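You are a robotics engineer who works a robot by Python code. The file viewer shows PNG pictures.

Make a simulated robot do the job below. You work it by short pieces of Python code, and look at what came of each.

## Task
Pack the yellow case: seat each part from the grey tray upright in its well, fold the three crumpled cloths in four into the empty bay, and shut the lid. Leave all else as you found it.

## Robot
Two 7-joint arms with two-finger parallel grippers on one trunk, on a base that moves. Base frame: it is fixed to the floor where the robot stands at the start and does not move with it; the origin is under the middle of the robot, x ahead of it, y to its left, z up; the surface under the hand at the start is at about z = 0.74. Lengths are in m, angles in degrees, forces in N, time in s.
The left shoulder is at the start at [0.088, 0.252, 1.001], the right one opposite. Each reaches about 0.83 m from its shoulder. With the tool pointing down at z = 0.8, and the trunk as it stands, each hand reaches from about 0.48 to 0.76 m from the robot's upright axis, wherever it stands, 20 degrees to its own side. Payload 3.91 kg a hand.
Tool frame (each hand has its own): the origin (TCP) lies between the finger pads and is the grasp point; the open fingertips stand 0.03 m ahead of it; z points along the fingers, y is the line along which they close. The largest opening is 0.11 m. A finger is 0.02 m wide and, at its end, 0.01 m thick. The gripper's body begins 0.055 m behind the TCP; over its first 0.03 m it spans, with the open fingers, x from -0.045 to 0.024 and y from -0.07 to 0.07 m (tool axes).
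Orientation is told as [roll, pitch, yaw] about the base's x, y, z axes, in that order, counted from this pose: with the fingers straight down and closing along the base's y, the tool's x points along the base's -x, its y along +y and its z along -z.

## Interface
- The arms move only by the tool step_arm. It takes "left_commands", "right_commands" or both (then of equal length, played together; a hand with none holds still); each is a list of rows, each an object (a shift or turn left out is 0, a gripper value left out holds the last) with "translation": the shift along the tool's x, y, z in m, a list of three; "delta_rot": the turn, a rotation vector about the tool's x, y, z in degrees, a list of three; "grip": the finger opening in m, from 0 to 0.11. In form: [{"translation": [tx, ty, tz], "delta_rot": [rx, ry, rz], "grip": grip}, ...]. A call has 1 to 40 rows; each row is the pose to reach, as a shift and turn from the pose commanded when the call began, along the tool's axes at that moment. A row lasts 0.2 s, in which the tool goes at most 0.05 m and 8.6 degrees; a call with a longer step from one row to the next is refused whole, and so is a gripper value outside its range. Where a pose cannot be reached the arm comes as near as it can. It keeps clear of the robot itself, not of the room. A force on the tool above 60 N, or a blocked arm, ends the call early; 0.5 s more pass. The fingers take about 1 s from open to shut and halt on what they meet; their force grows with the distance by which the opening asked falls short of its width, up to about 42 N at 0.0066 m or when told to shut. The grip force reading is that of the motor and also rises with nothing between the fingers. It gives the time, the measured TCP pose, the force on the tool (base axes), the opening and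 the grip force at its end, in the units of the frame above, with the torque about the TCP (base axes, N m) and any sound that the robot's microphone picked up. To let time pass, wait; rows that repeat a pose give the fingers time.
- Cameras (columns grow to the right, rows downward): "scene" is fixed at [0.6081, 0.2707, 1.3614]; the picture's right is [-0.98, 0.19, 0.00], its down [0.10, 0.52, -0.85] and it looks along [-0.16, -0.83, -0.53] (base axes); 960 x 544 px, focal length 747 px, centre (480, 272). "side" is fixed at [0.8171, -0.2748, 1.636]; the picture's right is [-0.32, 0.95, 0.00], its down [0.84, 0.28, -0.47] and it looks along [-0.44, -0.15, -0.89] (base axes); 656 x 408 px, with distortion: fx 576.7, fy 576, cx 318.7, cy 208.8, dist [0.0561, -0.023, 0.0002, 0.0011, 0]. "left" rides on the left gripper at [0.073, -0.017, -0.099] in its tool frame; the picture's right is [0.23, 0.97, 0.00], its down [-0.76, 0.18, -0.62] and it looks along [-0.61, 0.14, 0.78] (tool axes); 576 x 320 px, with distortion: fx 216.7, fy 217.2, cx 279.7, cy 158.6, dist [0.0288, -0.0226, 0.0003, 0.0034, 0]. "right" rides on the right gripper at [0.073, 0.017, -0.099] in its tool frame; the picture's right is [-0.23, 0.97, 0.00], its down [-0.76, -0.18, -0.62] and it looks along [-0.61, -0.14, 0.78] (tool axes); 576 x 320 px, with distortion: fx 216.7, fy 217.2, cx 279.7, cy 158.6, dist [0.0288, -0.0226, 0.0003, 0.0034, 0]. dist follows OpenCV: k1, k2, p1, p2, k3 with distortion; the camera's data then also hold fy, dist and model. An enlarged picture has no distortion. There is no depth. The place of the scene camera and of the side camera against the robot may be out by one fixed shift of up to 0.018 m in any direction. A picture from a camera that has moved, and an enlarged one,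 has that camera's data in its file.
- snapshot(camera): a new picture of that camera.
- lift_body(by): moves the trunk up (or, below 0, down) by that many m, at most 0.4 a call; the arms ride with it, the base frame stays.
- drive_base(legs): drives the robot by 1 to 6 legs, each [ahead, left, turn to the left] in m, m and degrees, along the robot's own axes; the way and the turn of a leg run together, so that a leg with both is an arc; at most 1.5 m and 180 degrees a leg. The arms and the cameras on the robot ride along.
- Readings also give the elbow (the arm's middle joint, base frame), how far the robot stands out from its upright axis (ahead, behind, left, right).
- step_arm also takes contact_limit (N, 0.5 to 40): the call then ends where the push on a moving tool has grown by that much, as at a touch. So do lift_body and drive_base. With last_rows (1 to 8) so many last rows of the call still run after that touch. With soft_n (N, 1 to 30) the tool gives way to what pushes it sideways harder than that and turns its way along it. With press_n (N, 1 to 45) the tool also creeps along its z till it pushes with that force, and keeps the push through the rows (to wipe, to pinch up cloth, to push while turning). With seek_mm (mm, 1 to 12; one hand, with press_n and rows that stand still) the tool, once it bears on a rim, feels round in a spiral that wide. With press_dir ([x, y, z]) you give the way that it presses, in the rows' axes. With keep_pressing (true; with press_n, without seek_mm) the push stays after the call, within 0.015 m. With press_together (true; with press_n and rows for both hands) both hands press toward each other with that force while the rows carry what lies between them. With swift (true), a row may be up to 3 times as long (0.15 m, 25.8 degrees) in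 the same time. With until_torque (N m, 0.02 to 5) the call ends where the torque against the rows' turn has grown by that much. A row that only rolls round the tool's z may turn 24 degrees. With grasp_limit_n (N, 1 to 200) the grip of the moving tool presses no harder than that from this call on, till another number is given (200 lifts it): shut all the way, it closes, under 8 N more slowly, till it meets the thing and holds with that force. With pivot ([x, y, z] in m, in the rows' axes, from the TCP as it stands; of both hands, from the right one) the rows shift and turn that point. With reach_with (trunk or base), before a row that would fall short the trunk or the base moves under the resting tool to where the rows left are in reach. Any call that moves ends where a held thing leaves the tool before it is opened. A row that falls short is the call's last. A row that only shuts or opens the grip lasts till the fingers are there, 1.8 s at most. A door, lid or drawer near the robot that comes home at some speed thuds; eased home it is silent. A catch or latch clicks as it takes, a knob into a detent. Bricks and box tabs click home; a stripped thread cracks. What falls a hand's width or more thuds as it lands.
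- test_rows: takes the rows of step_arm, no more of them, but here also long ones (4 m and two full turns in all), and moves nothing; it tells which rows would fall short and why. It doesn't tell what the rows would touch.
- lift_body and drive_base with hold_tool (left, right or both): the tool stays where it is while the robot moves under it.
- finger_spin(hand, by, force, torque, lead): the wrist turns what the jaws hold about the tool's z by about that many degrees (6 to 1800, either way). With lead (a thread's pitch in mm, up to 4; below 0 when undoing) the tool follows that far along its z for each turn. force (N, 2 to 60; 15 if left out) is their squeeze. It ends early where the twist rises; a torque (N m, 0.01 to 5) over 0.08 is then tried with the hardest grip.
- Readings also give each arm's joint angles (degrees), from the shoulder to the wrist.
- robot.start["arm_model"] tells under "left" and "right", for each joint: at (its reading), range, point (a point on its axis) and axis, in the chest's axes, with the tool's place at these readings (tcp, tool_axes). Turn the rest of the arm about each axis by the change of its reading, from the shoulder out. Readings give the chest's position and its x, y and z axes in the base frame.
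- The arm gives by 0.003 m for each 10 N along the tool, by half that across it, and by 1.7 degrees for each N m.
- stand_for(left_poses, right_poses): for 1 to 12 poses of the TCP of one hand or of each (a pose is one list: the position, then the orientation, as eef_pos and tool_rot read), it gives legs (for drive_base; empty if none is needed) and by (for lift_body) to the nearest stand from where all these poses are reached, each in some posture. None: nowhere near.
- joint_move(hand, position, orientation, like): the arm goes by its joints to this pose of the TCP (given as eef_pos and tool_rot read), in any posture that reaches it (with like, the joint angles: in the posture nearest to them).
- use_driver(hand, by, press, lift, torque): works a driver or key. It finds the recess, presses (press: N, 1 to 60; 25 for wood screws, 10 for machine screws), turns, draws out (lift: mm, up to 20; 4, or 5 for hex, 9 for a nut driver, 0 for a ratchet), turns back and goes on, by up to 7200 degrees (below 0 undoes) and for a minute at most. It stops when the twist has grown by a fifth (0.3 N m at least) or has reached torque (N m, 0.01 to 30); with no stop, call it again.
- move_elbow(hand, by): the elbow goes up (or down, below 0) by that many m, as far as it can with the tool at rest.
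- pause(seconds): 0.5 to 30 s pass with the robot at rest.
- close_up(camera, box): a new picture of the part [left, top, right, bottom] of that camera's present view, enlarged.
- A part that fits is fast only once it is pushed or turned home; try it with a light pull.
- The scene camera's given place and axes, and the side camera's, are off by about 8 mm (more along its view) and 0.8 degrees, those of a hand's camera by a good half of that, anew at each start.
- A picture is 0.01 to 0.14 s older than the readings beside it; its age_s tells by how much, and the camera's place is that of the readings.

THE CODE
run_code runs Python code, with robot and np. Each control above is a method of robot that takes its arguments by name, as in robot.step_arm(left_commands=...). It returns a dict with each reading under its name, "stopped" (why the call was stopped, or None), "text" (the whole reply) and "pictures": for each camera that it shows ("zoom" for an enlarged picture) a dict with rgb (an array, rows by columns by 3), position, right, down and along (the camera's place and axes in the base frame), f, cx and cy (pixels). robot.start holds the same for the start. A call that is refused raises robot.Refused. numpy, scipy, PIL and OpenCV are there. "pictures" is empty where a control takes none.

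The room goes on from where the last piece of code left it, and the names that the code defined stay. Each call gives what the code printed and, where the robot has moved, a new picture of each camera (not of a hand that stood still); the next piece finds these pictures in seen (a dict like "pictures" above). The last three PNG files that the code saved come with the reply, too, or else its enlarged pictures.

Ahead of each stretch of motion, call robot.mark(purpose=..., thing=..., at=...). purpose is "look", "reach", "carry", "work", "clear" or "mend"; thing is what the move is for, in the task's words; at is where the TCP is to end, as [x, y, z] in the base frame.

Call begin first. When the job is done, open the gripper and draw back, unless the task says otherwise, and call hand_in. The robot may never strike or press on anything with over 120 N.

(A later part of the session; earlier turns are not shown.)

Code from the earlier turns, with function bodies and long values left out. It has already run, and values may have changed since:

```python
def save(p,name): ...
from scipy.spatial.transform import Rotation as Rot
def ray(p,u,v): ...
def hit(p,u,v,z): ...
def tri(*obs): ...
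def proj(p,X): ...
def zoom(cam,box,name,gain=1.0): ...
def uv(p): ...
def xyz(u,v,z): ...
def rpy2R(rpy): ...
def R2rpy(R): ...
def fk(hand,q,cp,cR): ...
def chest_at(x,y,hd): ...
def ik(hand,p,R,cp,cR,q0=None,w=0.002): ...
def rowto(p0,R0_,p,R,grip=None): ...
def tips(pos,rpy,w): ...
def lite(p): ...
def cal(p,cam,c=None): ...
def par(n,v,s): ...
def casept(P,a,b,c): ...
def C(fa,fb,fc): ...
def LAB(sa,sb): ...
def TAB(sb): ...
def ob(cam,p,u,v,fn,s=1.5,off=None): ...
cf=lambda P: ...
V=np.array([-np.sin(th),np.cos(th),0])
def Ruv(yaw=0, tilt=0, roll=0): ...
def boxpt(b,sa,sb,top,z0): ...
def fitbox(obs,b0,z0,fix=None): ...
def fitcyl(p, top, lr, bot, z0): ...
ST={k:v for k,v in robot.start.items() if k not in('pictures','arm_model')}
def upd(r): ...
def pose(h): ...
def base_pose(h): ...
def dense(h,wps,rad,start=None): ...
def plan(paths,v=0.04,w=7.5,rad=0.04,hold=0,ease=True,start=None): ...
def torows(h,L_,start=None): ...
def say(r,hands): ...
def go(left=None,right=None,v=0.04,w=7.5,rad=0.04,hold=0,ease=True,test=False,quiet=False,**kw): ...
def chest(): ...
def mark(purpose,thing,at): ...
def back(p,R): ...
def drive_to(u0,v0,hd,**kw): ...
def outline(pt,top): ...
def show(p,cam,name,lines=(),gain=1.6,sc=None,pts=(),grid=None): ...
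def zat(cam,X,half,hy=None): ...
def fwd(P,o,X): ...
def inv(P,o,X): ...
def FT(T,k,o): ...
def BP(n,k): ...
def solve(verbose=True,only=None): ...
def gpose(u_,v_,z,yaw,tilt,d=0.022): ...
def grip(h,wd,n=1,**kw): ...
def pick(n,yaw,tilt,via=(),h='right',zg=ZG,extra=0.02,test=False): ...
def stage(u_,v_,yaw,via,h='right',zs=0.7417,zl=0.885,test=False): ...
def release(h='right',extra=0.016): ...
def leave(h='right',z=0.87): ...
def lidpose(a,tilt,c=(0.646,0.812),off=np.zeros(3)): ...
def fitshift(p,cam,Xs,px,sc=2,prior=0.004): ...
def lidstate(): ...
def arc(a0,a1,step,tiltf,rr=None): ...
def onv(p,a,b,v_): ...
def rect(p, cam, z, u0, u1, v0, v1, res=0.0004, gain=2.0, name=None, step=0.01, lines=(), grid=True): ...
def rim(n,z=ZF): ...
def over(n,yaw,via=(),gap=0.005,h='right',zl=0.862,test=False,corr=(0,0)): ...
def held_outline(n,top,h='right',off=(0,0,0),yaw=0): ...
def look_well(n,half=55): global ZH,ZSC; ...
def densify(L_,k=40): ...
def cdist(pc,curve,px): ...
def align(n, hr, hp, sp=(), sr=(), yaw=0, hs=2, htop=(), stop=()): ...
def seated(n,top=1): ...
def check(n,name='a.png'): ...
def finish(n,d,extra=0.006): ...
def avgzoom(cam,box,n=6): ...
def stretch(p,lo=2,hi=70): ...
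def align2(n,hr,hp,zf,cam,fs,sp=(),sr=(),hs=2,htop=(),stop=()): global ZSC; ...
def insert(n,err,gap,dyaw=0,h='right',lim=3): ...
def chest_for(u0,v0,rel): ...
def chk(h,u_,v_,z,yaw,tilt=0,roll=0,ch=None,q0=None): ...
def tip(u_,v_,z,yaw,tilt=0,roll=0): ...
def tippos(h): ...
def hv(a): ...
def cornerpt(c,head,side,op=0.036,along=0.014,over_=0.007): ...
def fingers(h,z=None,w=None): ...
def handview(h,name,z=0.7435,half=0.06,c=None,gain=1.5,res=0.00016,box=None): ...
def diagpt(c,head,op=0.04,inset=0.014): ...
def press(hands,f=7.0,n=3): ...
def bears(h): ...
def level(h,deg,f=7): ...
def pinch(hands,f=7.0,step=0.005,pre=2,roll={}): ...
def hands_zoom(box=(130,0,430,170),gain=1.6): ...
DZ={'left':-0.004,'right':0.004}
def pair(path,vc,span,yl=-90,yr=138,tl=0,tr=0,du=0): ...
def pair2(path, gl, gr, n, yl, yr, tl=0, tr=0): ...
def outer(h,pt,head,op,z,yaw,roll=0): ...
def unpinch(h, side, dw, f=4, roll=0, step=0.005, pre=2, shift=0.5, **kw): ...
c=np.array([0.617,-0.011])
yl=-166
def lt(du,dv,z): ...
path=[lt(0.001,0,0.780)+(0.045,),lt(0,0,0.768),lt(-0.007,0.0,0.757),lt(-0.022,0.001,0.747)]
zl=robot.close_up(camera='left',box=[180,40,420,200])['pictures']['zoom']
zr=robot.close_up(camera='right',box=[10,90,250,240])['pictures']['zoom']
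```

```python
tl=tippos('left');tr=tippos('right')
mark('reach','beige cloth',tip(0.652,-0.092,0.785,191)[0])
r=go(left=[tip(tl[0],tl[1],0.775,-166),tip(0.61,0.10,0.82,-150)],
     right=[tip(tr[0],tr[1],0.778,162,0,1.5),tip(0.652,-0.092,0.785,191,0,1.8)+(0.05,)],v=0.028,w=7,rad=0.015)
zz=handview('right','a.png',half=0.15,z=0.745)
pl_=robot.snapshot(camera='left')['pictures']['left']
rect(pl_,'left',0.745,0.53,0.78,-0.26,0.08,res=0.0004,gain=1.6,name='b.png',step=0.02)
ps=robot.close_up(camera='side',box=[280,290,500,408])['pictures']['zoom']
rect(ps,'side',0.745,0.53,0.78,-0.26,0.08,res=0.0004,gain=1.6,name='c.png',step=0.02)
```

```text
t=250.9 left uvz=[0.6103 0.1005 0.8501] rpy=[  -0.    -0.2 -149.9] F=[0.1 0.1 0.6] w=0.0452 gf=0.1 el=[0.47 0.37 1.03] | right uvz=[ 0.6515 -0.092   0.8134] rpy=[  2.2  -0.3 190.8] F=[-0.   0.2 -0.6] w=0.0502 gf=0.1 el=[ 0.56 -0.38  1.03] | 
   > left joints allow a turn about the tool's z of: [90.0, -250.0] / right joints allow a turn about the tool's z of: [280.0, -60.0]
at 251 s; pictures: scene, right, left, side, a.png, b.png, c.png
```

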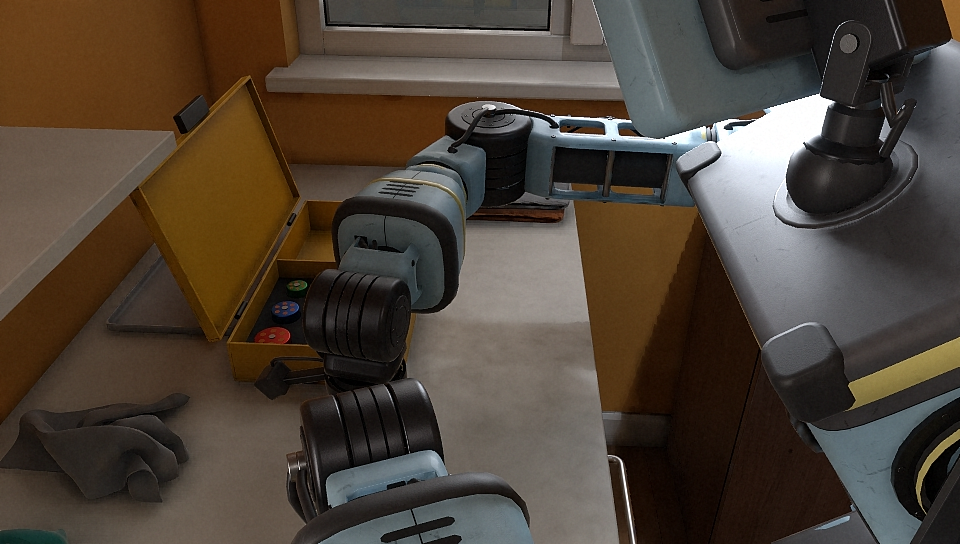

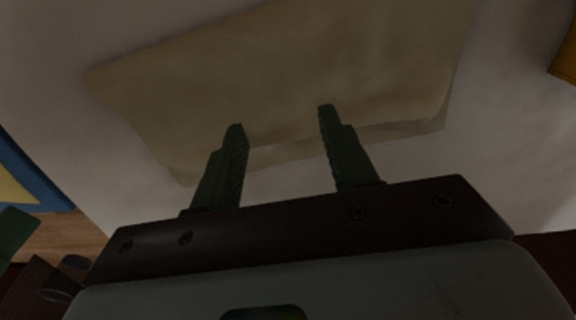

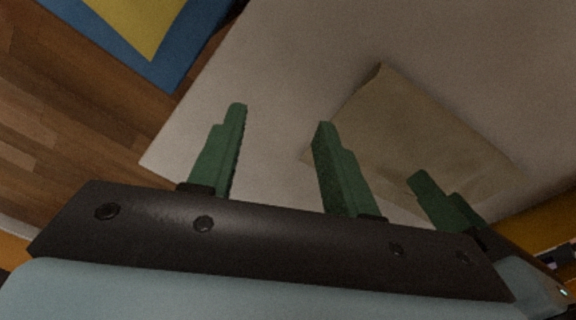

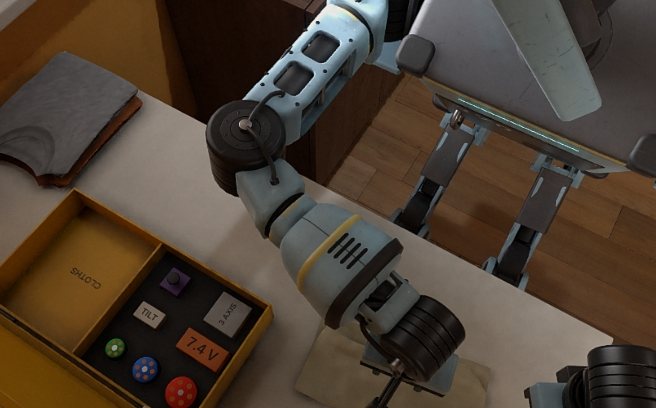

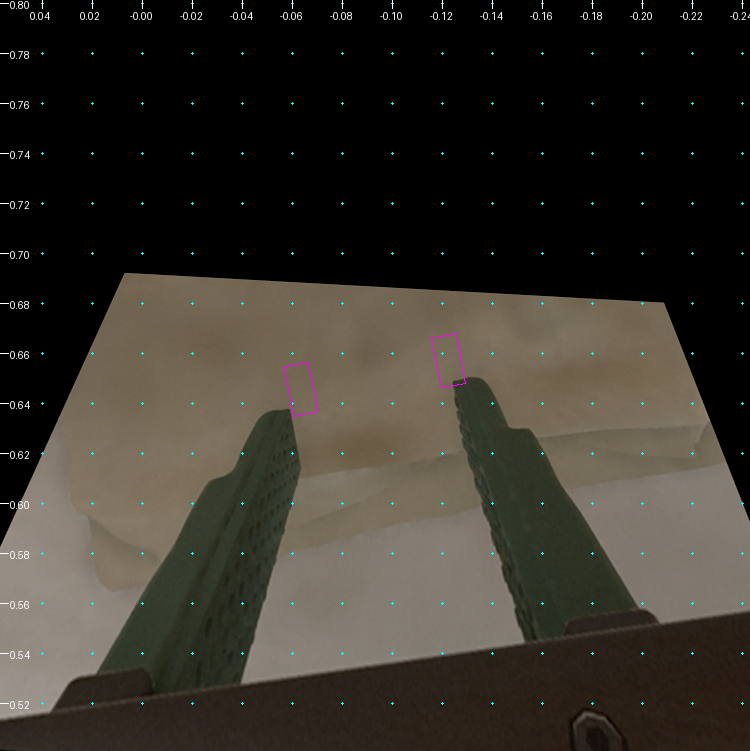

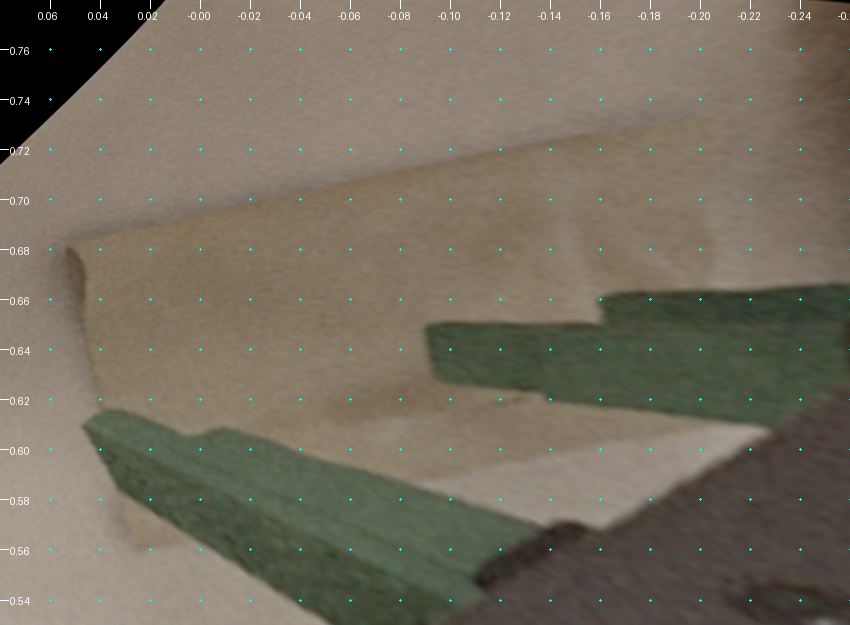

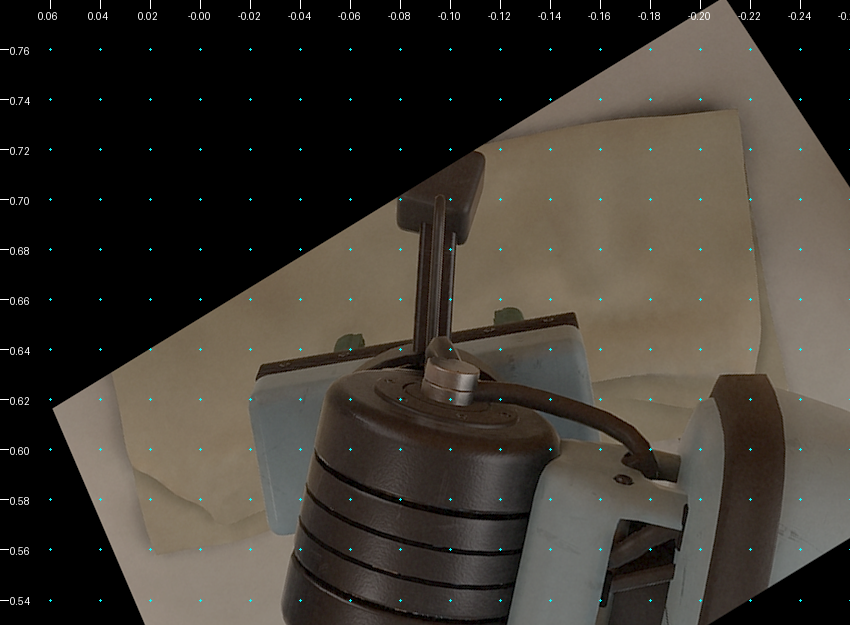

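```python
mark('work','beige cloth',tip(0.655,-0.096,0.749,191.5)[0])
r=go(right=[tip(0.655,-0.096,0.762,191.5,0,1.6)+(0.046,),tip(0.655,-0.096,0.7505,191.5,0,1.6)],v=[0.02,0.01],rad=0.005)
press(['right'],8)
```

```text
t=252.1 right uvz=[ 0.6552 -0.0947  0.78  ] rpy=[  1.4   0.  191.8] F=[ 0.1  0.2 -0.7] w=0.0464 gf=0.0 el=[ 0.56 -0.38  1.01] | 
   > right joints allow a turn about the tool's z of: [280.0, -50.0]
t=252.8 right uvz=[ 0.655  -0.0947  0.7763] rpy=[  1.4   0.2 191.8] F=[-1.1 -1.6 10.5] w=0.0464 gf=0.5 el=[ 0.56 -0.38  1.  ] | 
   > right joints allow a turn about the tool's z of: [280.0, -50.0]
right tip z 0.746309138022272 F tool [ -1.3   1.6 -10.5] bears at y 0.007
at 253 s; pictures: scene, right, side
```

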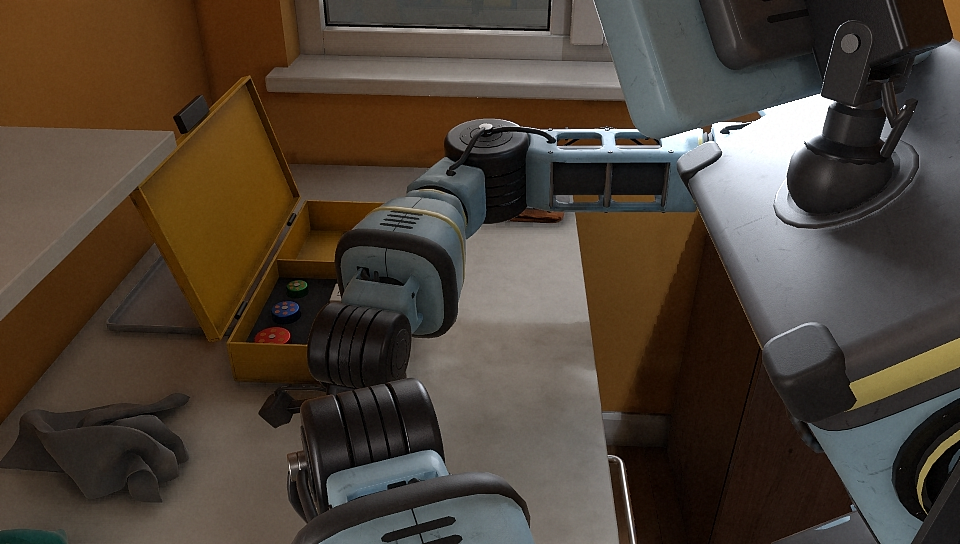

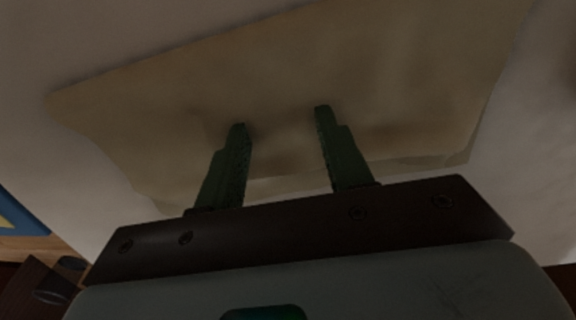

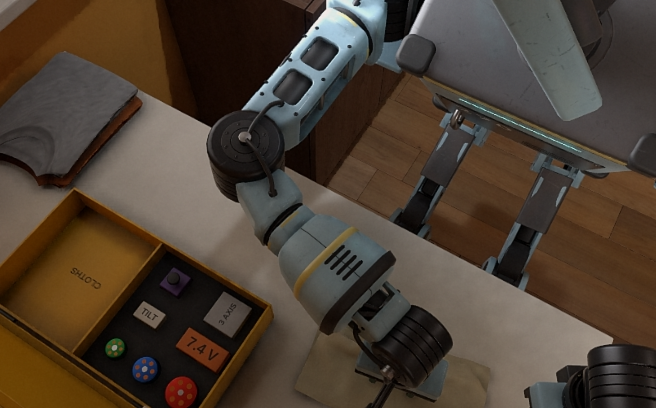

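```python
r=pinch(['right'],f=8,pre=0,roll={'right':-0.3})
zr=robot.close_up(camera='right',box=[60,20,480,260])['pictures']['zoom'];show(zr,'right','a.png',gain=1.8)
zl=robot.close_up(camera='left',box=[300,50,560,240])['pictures']['zoom'];show(zl,'left','b.png',gain=1.6)
ps=robot.close_up(camera='side',box=[280,290,500,408])['pictures']['zoom']
rect(ps,'side',0.745,0.53,0.78,-0.26,0.08,res=0.0004,gain=1.6,name='c.png',step=0.02)
```

```text
t=261.3 right uvz=[ 0.6551 -0.0945  0.7764] rpy=[  1.5   0.2 192. ] F=[-0.9  0.3  9.2] w=0.0030 gf=7.7 el=[ 0.56 -0.38  1.  ] | 
   > right joints allow a turn about the tool's z of: [280.0, -50.0]
at 261 s; pictures: scene, right, side, a.png, b.png, c.png
```

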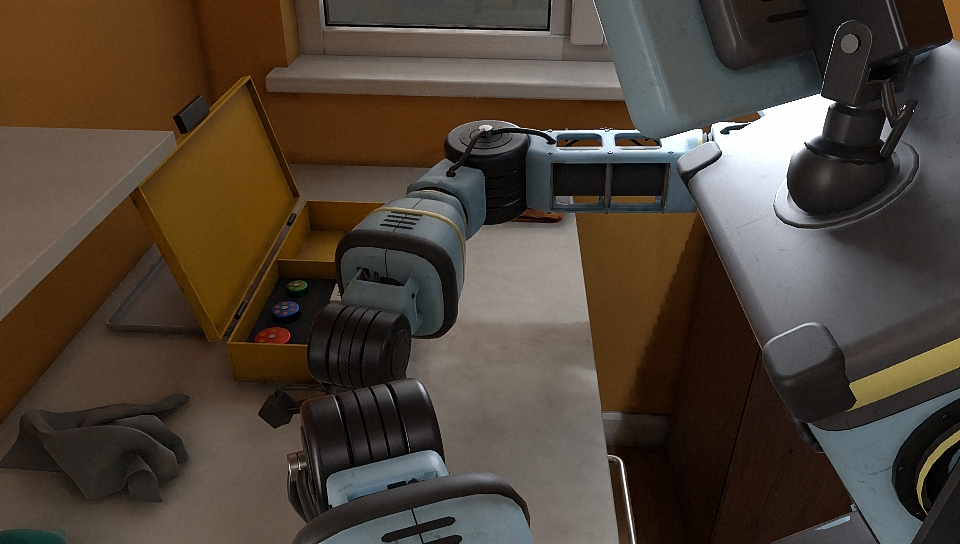

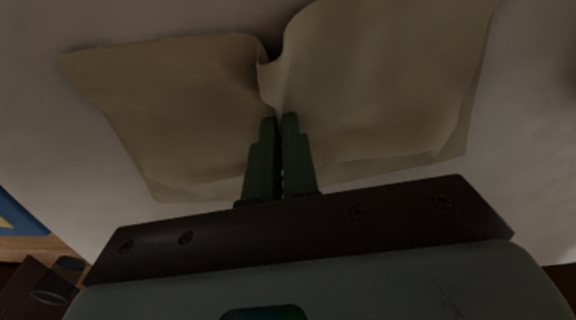

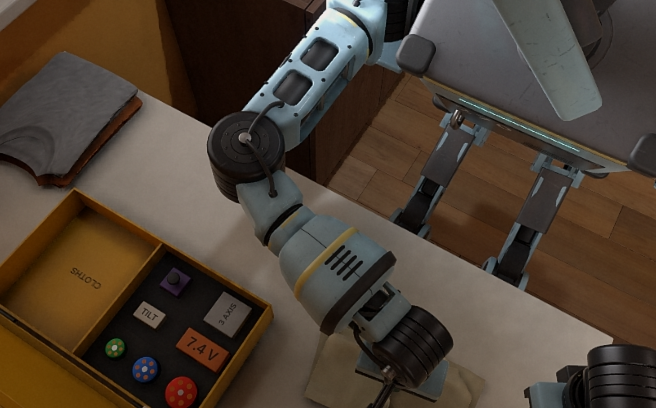

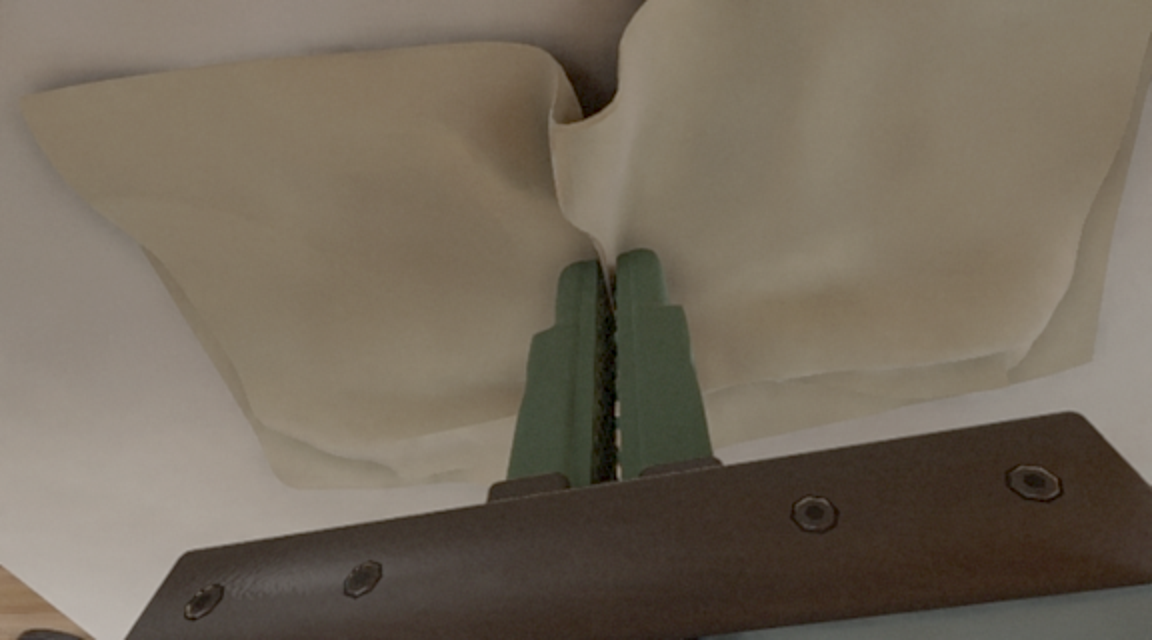

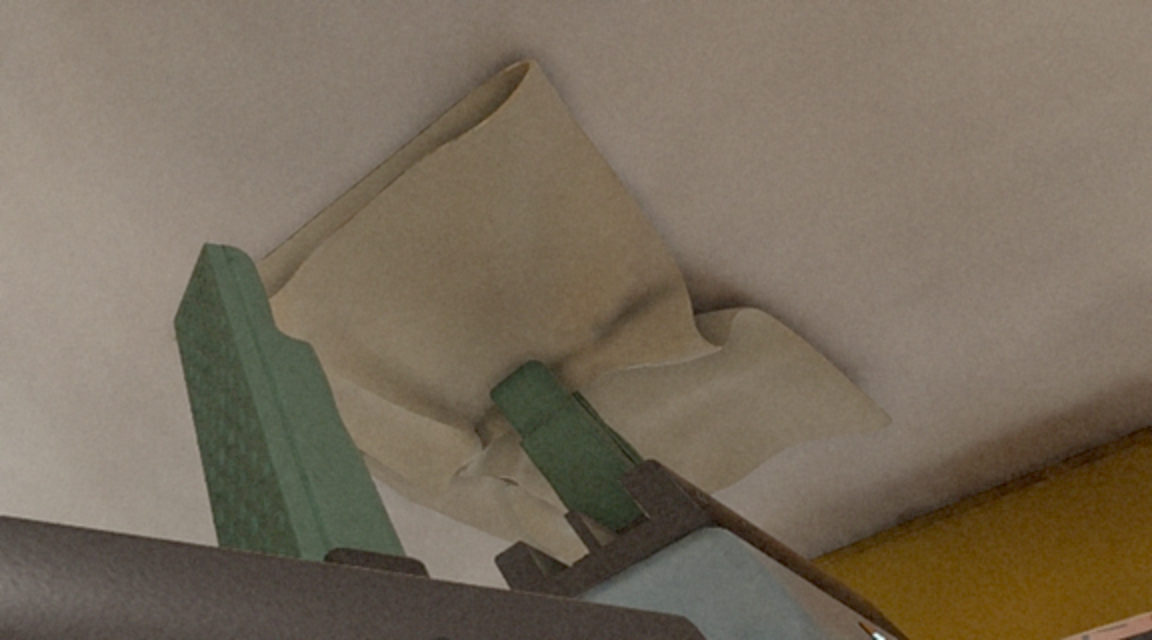

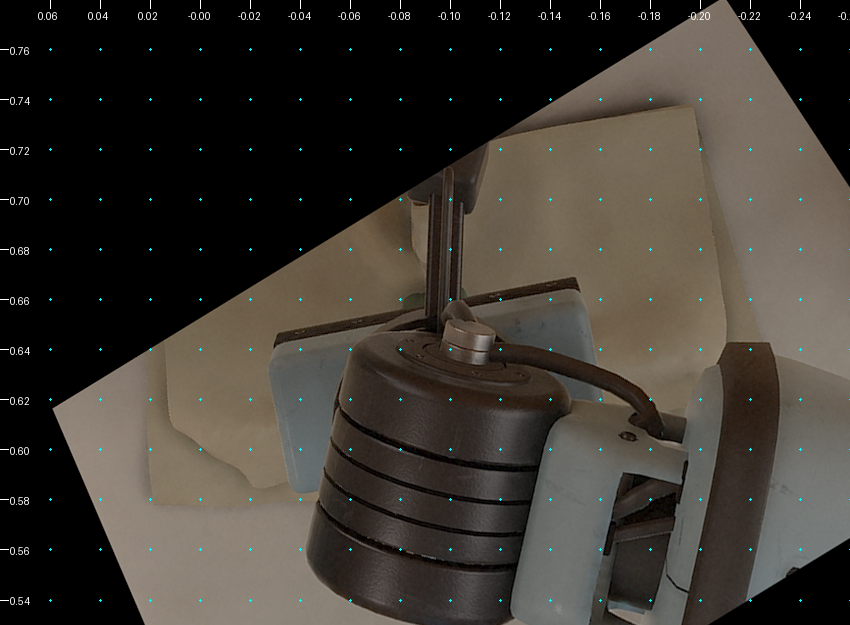

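```python
mark('mend','beige cloth',pose('right')[0])
rows=[{'translation':[0.0002*(k%2),0,0],'grip':float(w)} for k,w in enumerate([0.013,0.02,0.027,0.034,0.041,0.048,0.052])]
r=upd(robot.step_arm(right_commands=rows,press_n=6));say(r,['right'])
zr=robot.close_up(camera='right',box=[20,0,560,260])['pictures']['zoom'];show(zr,'right','a.png',gain=1.8)
ps=robot.close_up(camera='side',box=[280,290,500,408])['pictures']['zoom']
rect(ps,'side',0.745,0.53,0.78,-0.26,0.08,res=0.0004,gain=1.6,name='c.png',step=0.02)
```

```text
t=264.3 right uvz=[ 0.6555 -0.0959  0.7765] rpy=[  1.6   0.5 191.8] F=[ 1.1 -0.4  6.3] w=0.0517 gf=0.1 el=[ 0.56 -0.38  1.  ] | 
   > right joints allow a turn about the tool's z of: [280.0, -50.0]
at 264 s; pictures: scene, right, side, a.png, c.png
```

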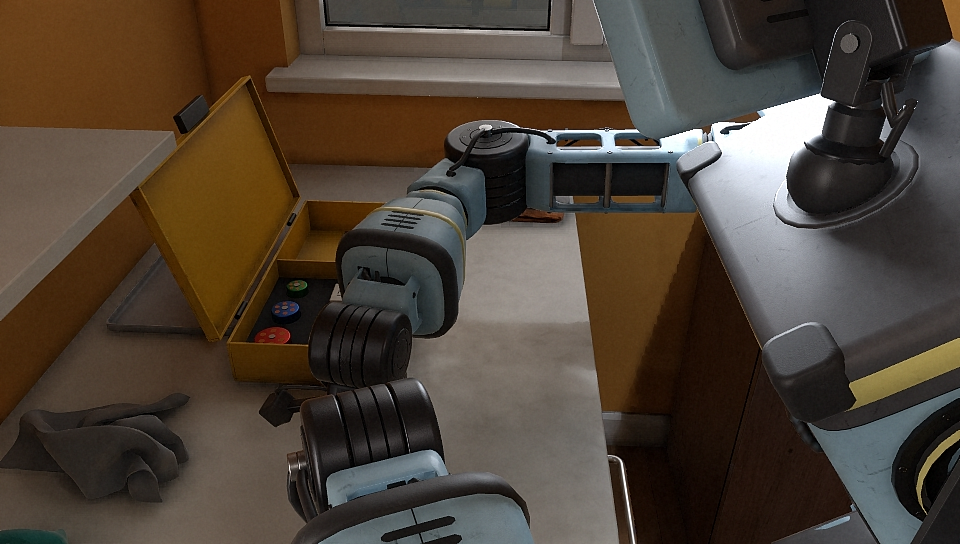

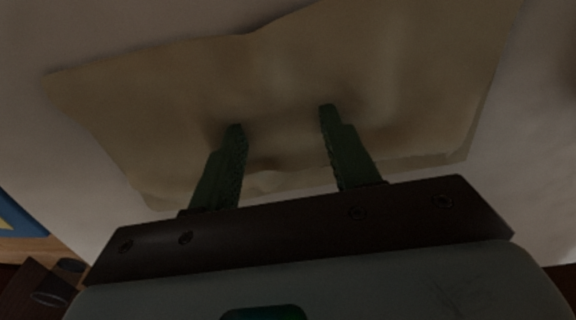

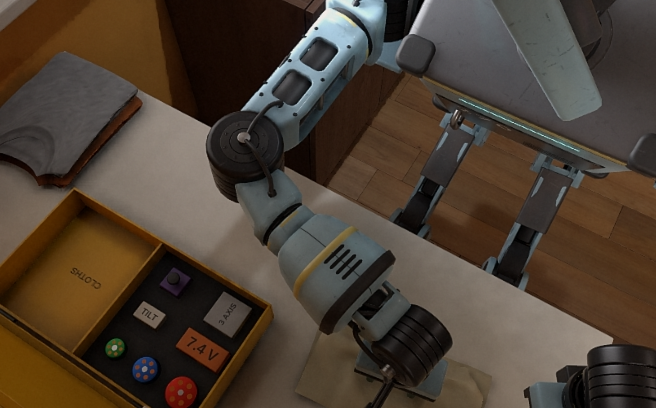

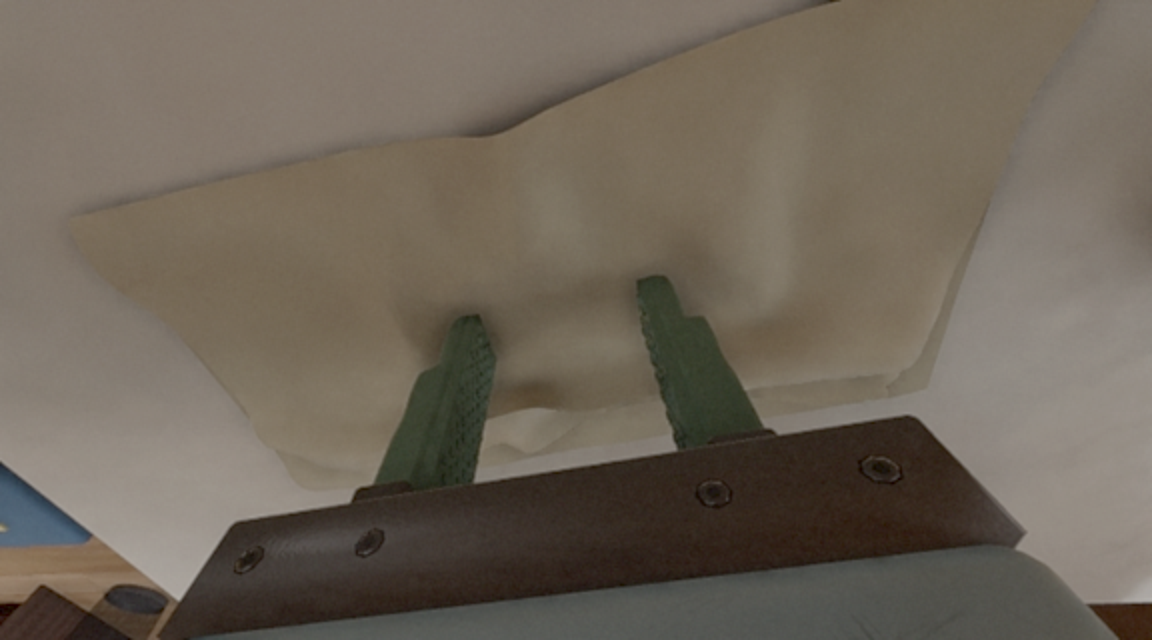

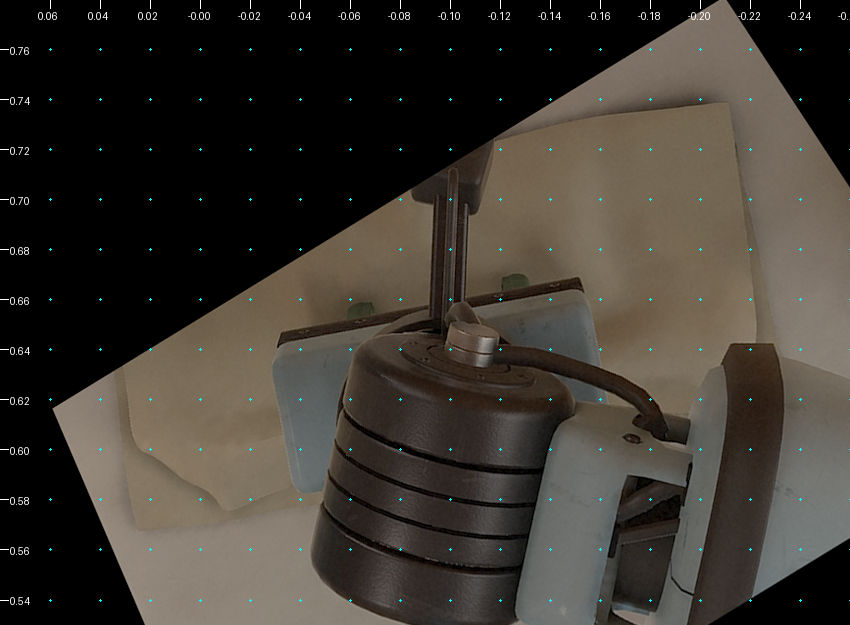

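```python
tr=tippos('right')
mark('reach','beige cloth',tip(0.677,-0.208,0.749,190)[0])
r=go(right=[tip(tr[0],tr[1],0.772,191,0,1.5),tip(0.677,-0.208,0.775,190,0,-0.6)+(0.038,),tip(0.677,-0.208,0.757,190,0,-0.6)],v=[0.02,0.035,0.015],rad=0.012)
zz=handview('right','a.png',half=0.06,z=0.7475)
```

```text
t=266.2 right uvz=[ 0.6766 -0.2078  0.786 ] rpy=[ -0.3  -0.2 190. ] F=[ 0.   0.3 -0.5] w=0.0384 gf=0.1 el=[ 0.54 -0.48  1.  ] | 
   > right joints allow a turn about the tool's z of: [290.0, -50.0]
at 266 s; pictures: scene, right, side, a.png
```

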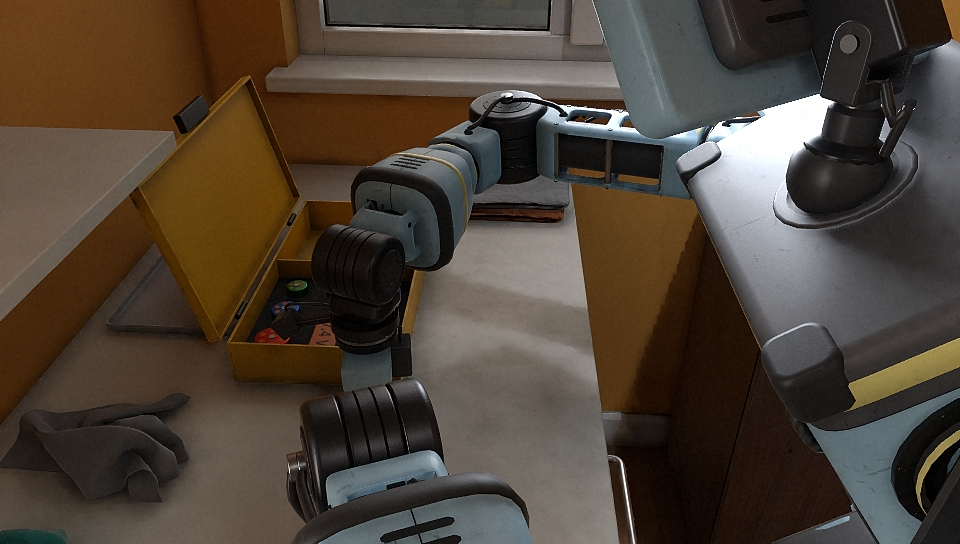

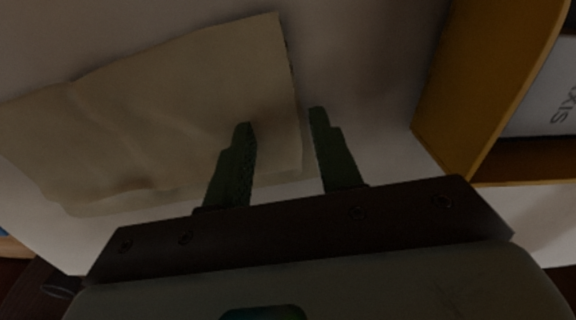

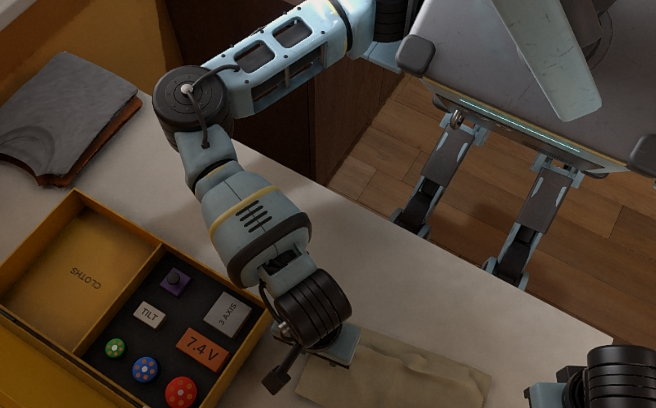

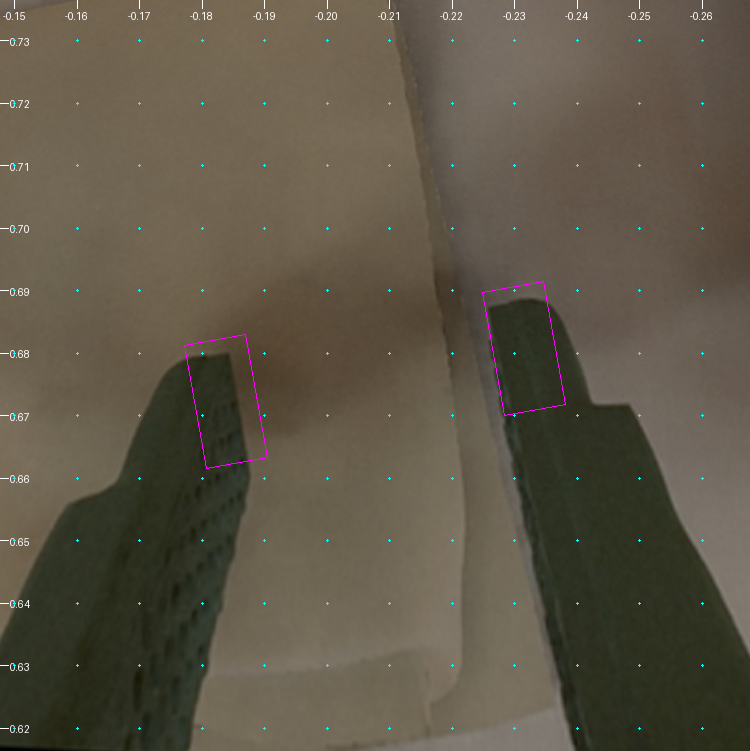

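```python
mark('work','beige cloth',tip(0.677,-0.208,0.748,190)[0])
r=go(right=[tip(0.677,-0.208,0.7495,190,0,-0.6)],v=0.01,quiet=True)
press(['right'],6)
```

```text
t=267.5 right uvz=[ 0.6766 -0.2078  0.7758] rpy=[ -0.8   0.1 190. ] F=[-1.1 -0.9  8.4] w=0.0384 gf=0.0 el=[ 0.54 -0.49  1.  ] | 
   > right joints allow a turn about the tool's z of: [290.0, -50.0]
right tip z 0.7458029699678683 F tool [-1.3  0.5 -8.4] bears at y 0.0064
at 268 s; pictures: scene, right, side
```

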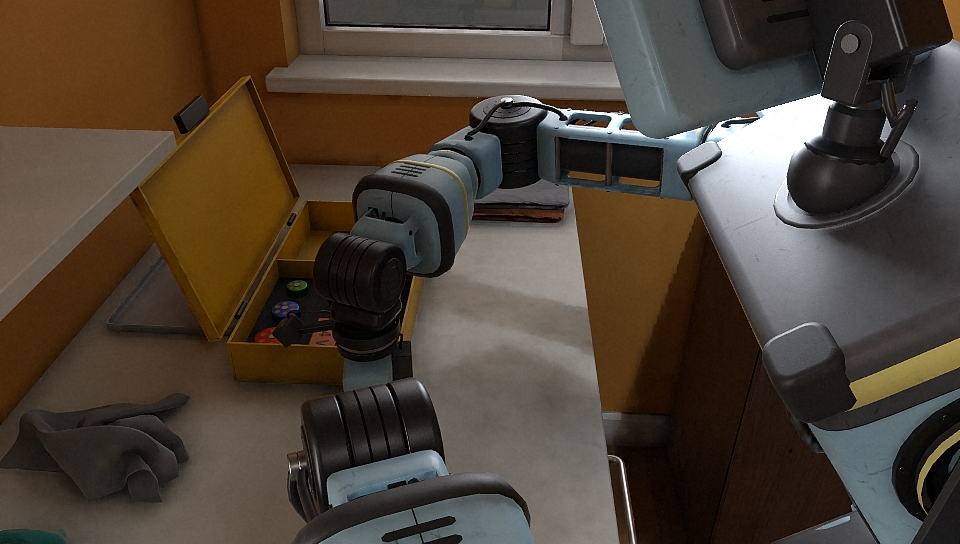

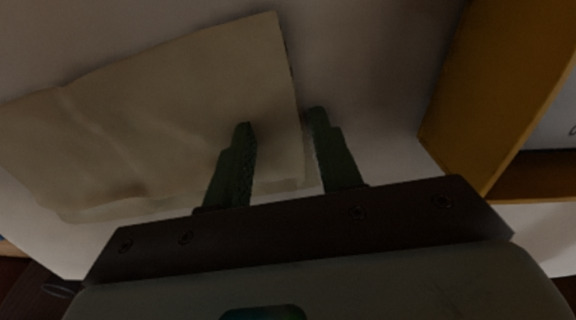

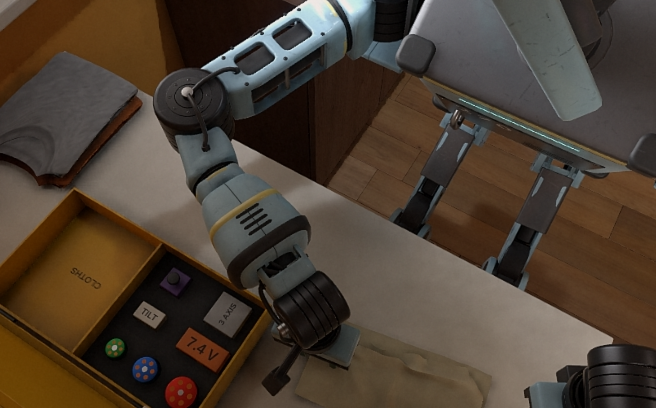

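```python
def scoop(h,side,ws,f=6,dh=0.0019,w0=None,**kw):
    # the finger on tool side `side` slides in on the desk; the other one stays on the cloth, dh higher
    w0=w0 or ST[h+'_gripper_width'];rows=[]
    for w in ws:
        we=max(w,0.012);dr=np.degrees(dh/(we+0.01)-dh/(max(w0,0.012)+0.01))
        rows.append({'translation':[0,float(-side*(w0-max(w,0.004))/2),0],'delta_rot':[float(side*dr),0,0],'grip':float(w)})
    r=upd(robot.step_arm(**{h+'_commands':rows},press_n=f,pivot=[0,0,0.03],**kw));say(r,[h]);print('tip',tippos(h),'bears',bears(h));return r
r=scoop('right',+1,[0.034,0.030,0.026,0.022,0.018])
zr=robot.close_up(camera='right',box=[190,10,400,200])['pictures']['zoom'];show(zr,'right','a.png',gain=1.9)
zl=robot.close_up(camera='left',box=[430,130,560,230])['pictures']['zoom'];show(zl,'left','b.png',gain=1.6)
```

```text
t=268.8 right uvz=[ 0.6761 -0.1994  0.7756] rpy=[ -2.4   0.2 190. ] F=[ 0.6 -1.9  5.5] w=0.0163 gf=0.3 el=[ 0.54 -0.48  1.  ] | 
   > right joints allow a turn about the tool's z of: [290.0, -50.0]
tip [ 0.676  -0.1981  0.7456] bears (np.float64(-0.0004016438781700067), np.float64(-5.5773805779052275))
at 269 s; pictures: scene, right, side, a.png, b.png
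```

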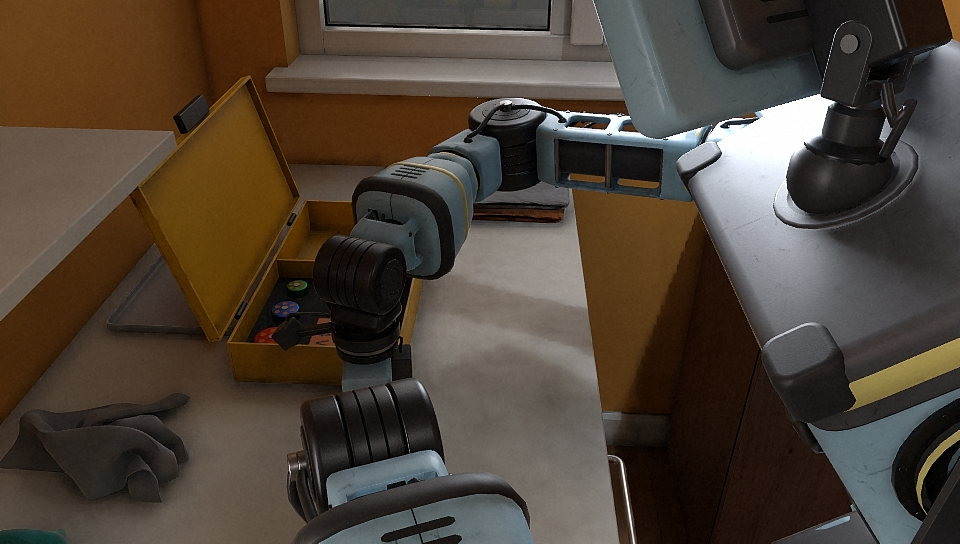

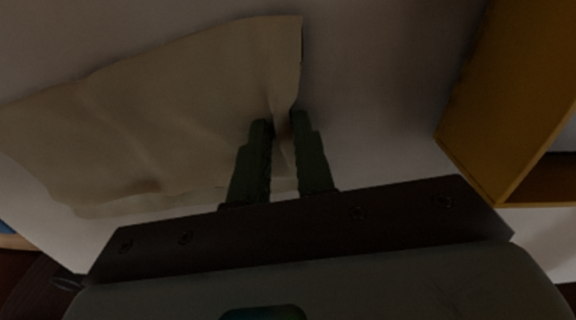

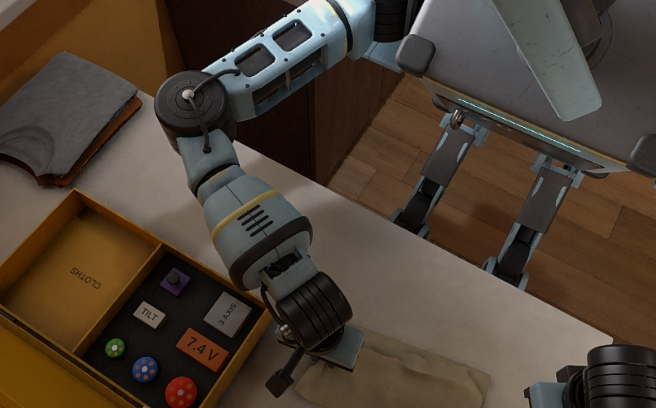

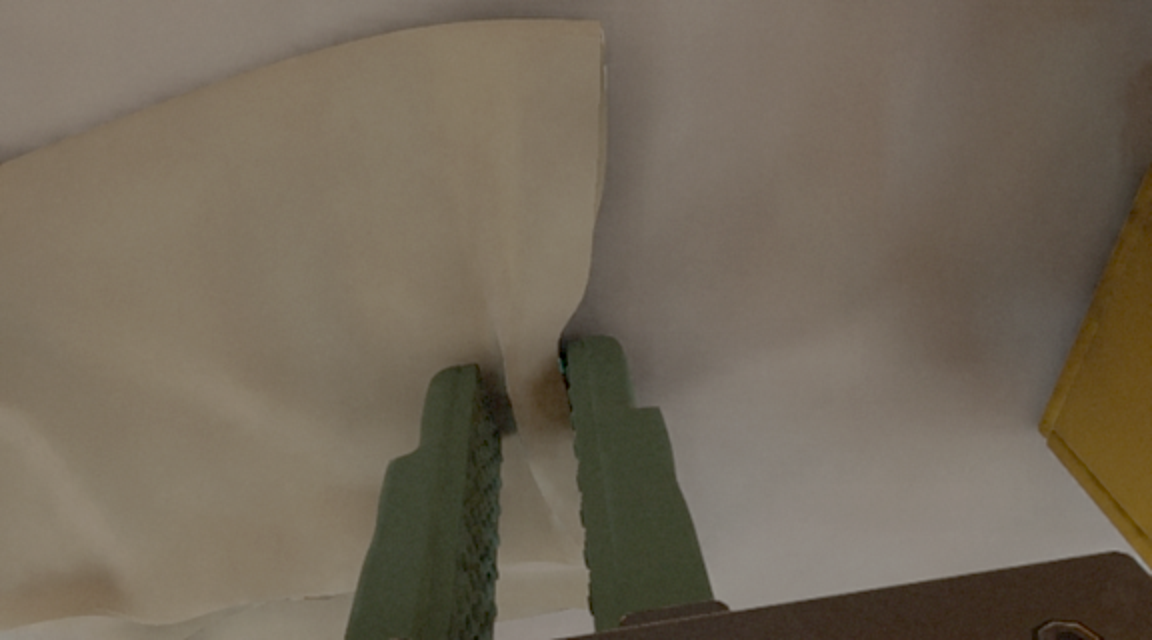

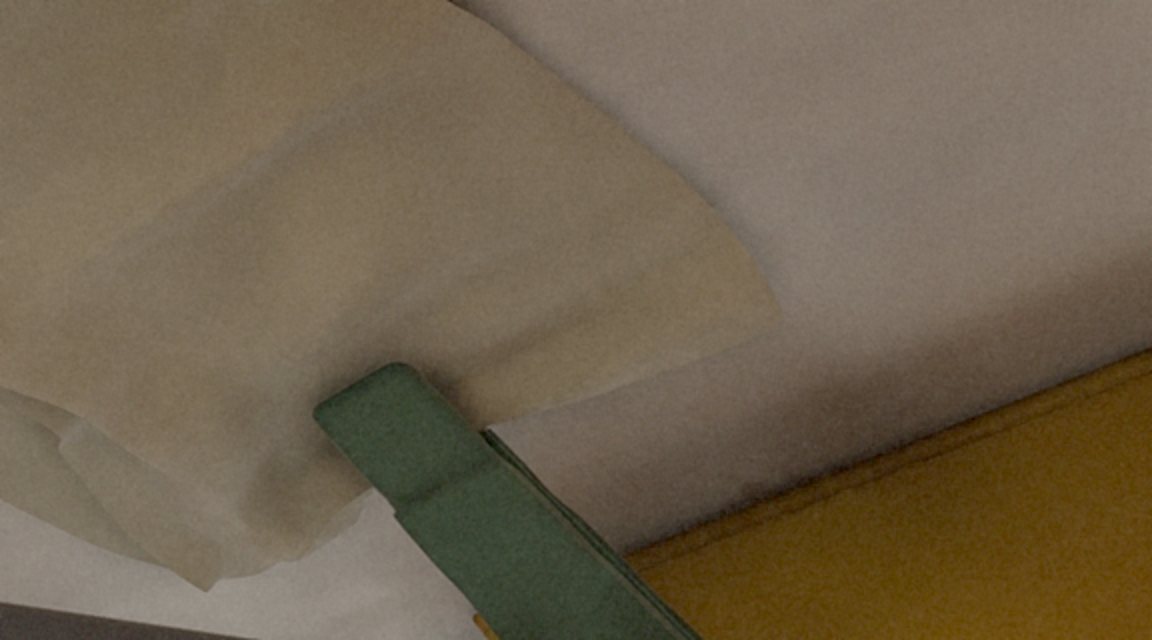

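```python
r=scoop('right',+1,[0.012,0.0,0.0],f=5)
zr=robot.close_up(camera='right',box=[190,10,400,200])['pictures']['zoom'];show(zr,'right','a.png',gain=1.9)
# plan the fold into the bay
def rt(u_,v_,z,yaw,lean=0,tilt=0):
    # lean>0: fingers point toward +u (whatever the yaw)
    R=Rot.from_rotvec(-np.radians(lean)*V).as_matrix()@Ruv(yaw,tilt);return xyz(u_,v_,z)-0.03*R[:,2],R
print(uv(rt(0.7,-0.59,0.9,90,20)[0]), uv(rt(0.7,-0.59,0.9,90,20)[1][:,1]))
t0=tippos('right')
P=[tip(t0[0],t0[1]+0.02,0.80,190),tip(0.665,-0.12,0.93,190),tip(0.655,-0.10,1.03,185),rt(0.66,-0.25,1.09,150,10),rt(0.70,-0.50,1.09,100,20),rt(0.70,-0.593,1.08,90,20),rt(0.70,-0.593,1.0,90,20),rt(0.85,-0.593,0.87,90,25),rt(0.78,-0.593,0.83,90,15),rt(0.715,-0.593,0.765,90,0)]
go(right=P,test=True)
```

```text
t=269.9 right uvz=[ 0.6753 -0.1934  0.7761] rpy=[ -3.3  -0.3 189.8] F=[-0.7 -0.6  3.7] w=0.0046 gf=41.6 el=[ 0.54 -0.48  0.99] | 
   > right joints allow a turn about the tool's z of: [290.0, -50.0]
tip [ 0.6749 -0.1917  0.7462] bears (np.float64(-0.00962130717817574), np.float64(-3.715069392311066))
[ 0.6897 -0.59    0.9282] [-0.9397  0.     -0.342 ]
33 rows: every row is in reach
at 270 s; pictures: scene, right, side, a.png
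```

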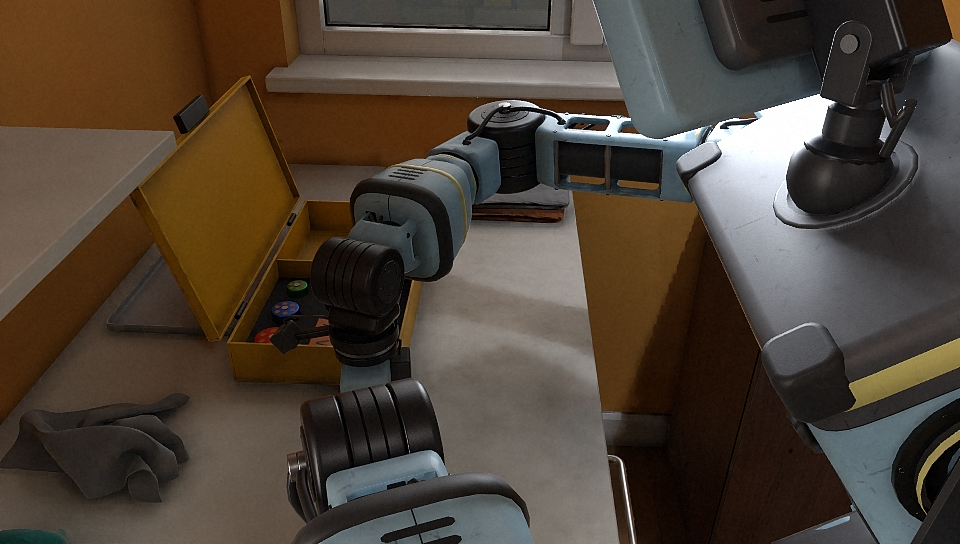

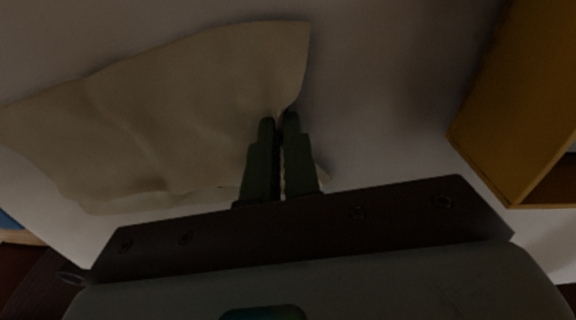

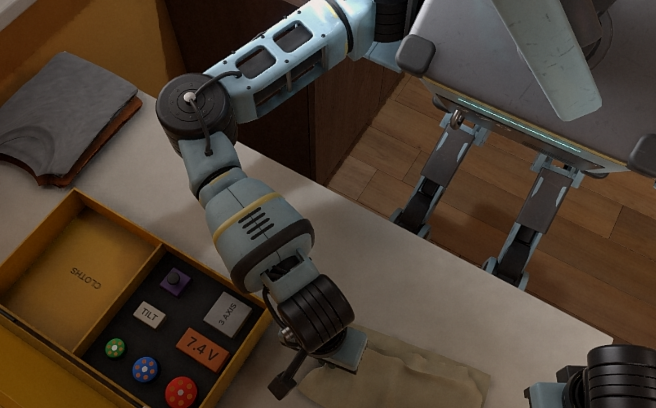

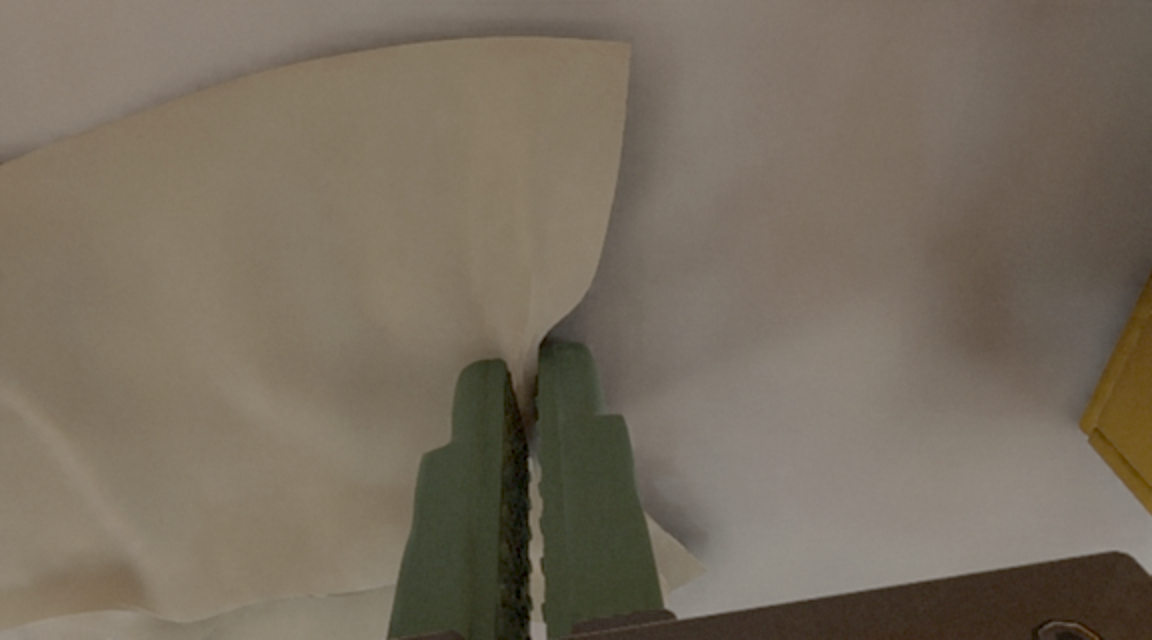

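```python
mark('carry','beige cloth',rt(0.70,-0.593,1.02,90,15)[0])
t0=tippos('right')
r=go(right=[tip(t0[0],t0[1]+0.01,0.80,190),tip(0.665,-0.13,0.93,188),rt(0.66,-0.15,1.04,170,5)],v=0.035,w=6)
ps=robot.snapshot(camera='scene')['pictures']['scene']
zs=zoom('scene',[220,150,520,480],'a.png',1.5)
zl=robot.close_up(camera='left',box=[330,130,576,320])['pictures']['zoom'];show(zl,'left','b.png',gain=1.6)
```

```text
t=272.3 right uvz=[ 0.6557 -0.1493  1.0689] rpy=[ -0.8   4.9 170.2] F=[ 0.   0.3 -0.8] w=0.0046 gf=42.0 el=[ 0.53 -0.42  1.15] | 
   > right joints allow a turn about the tool's z of: [280.0, -70.0]
at 273 s; pictures: scene, right, side, a.png, b.png
```

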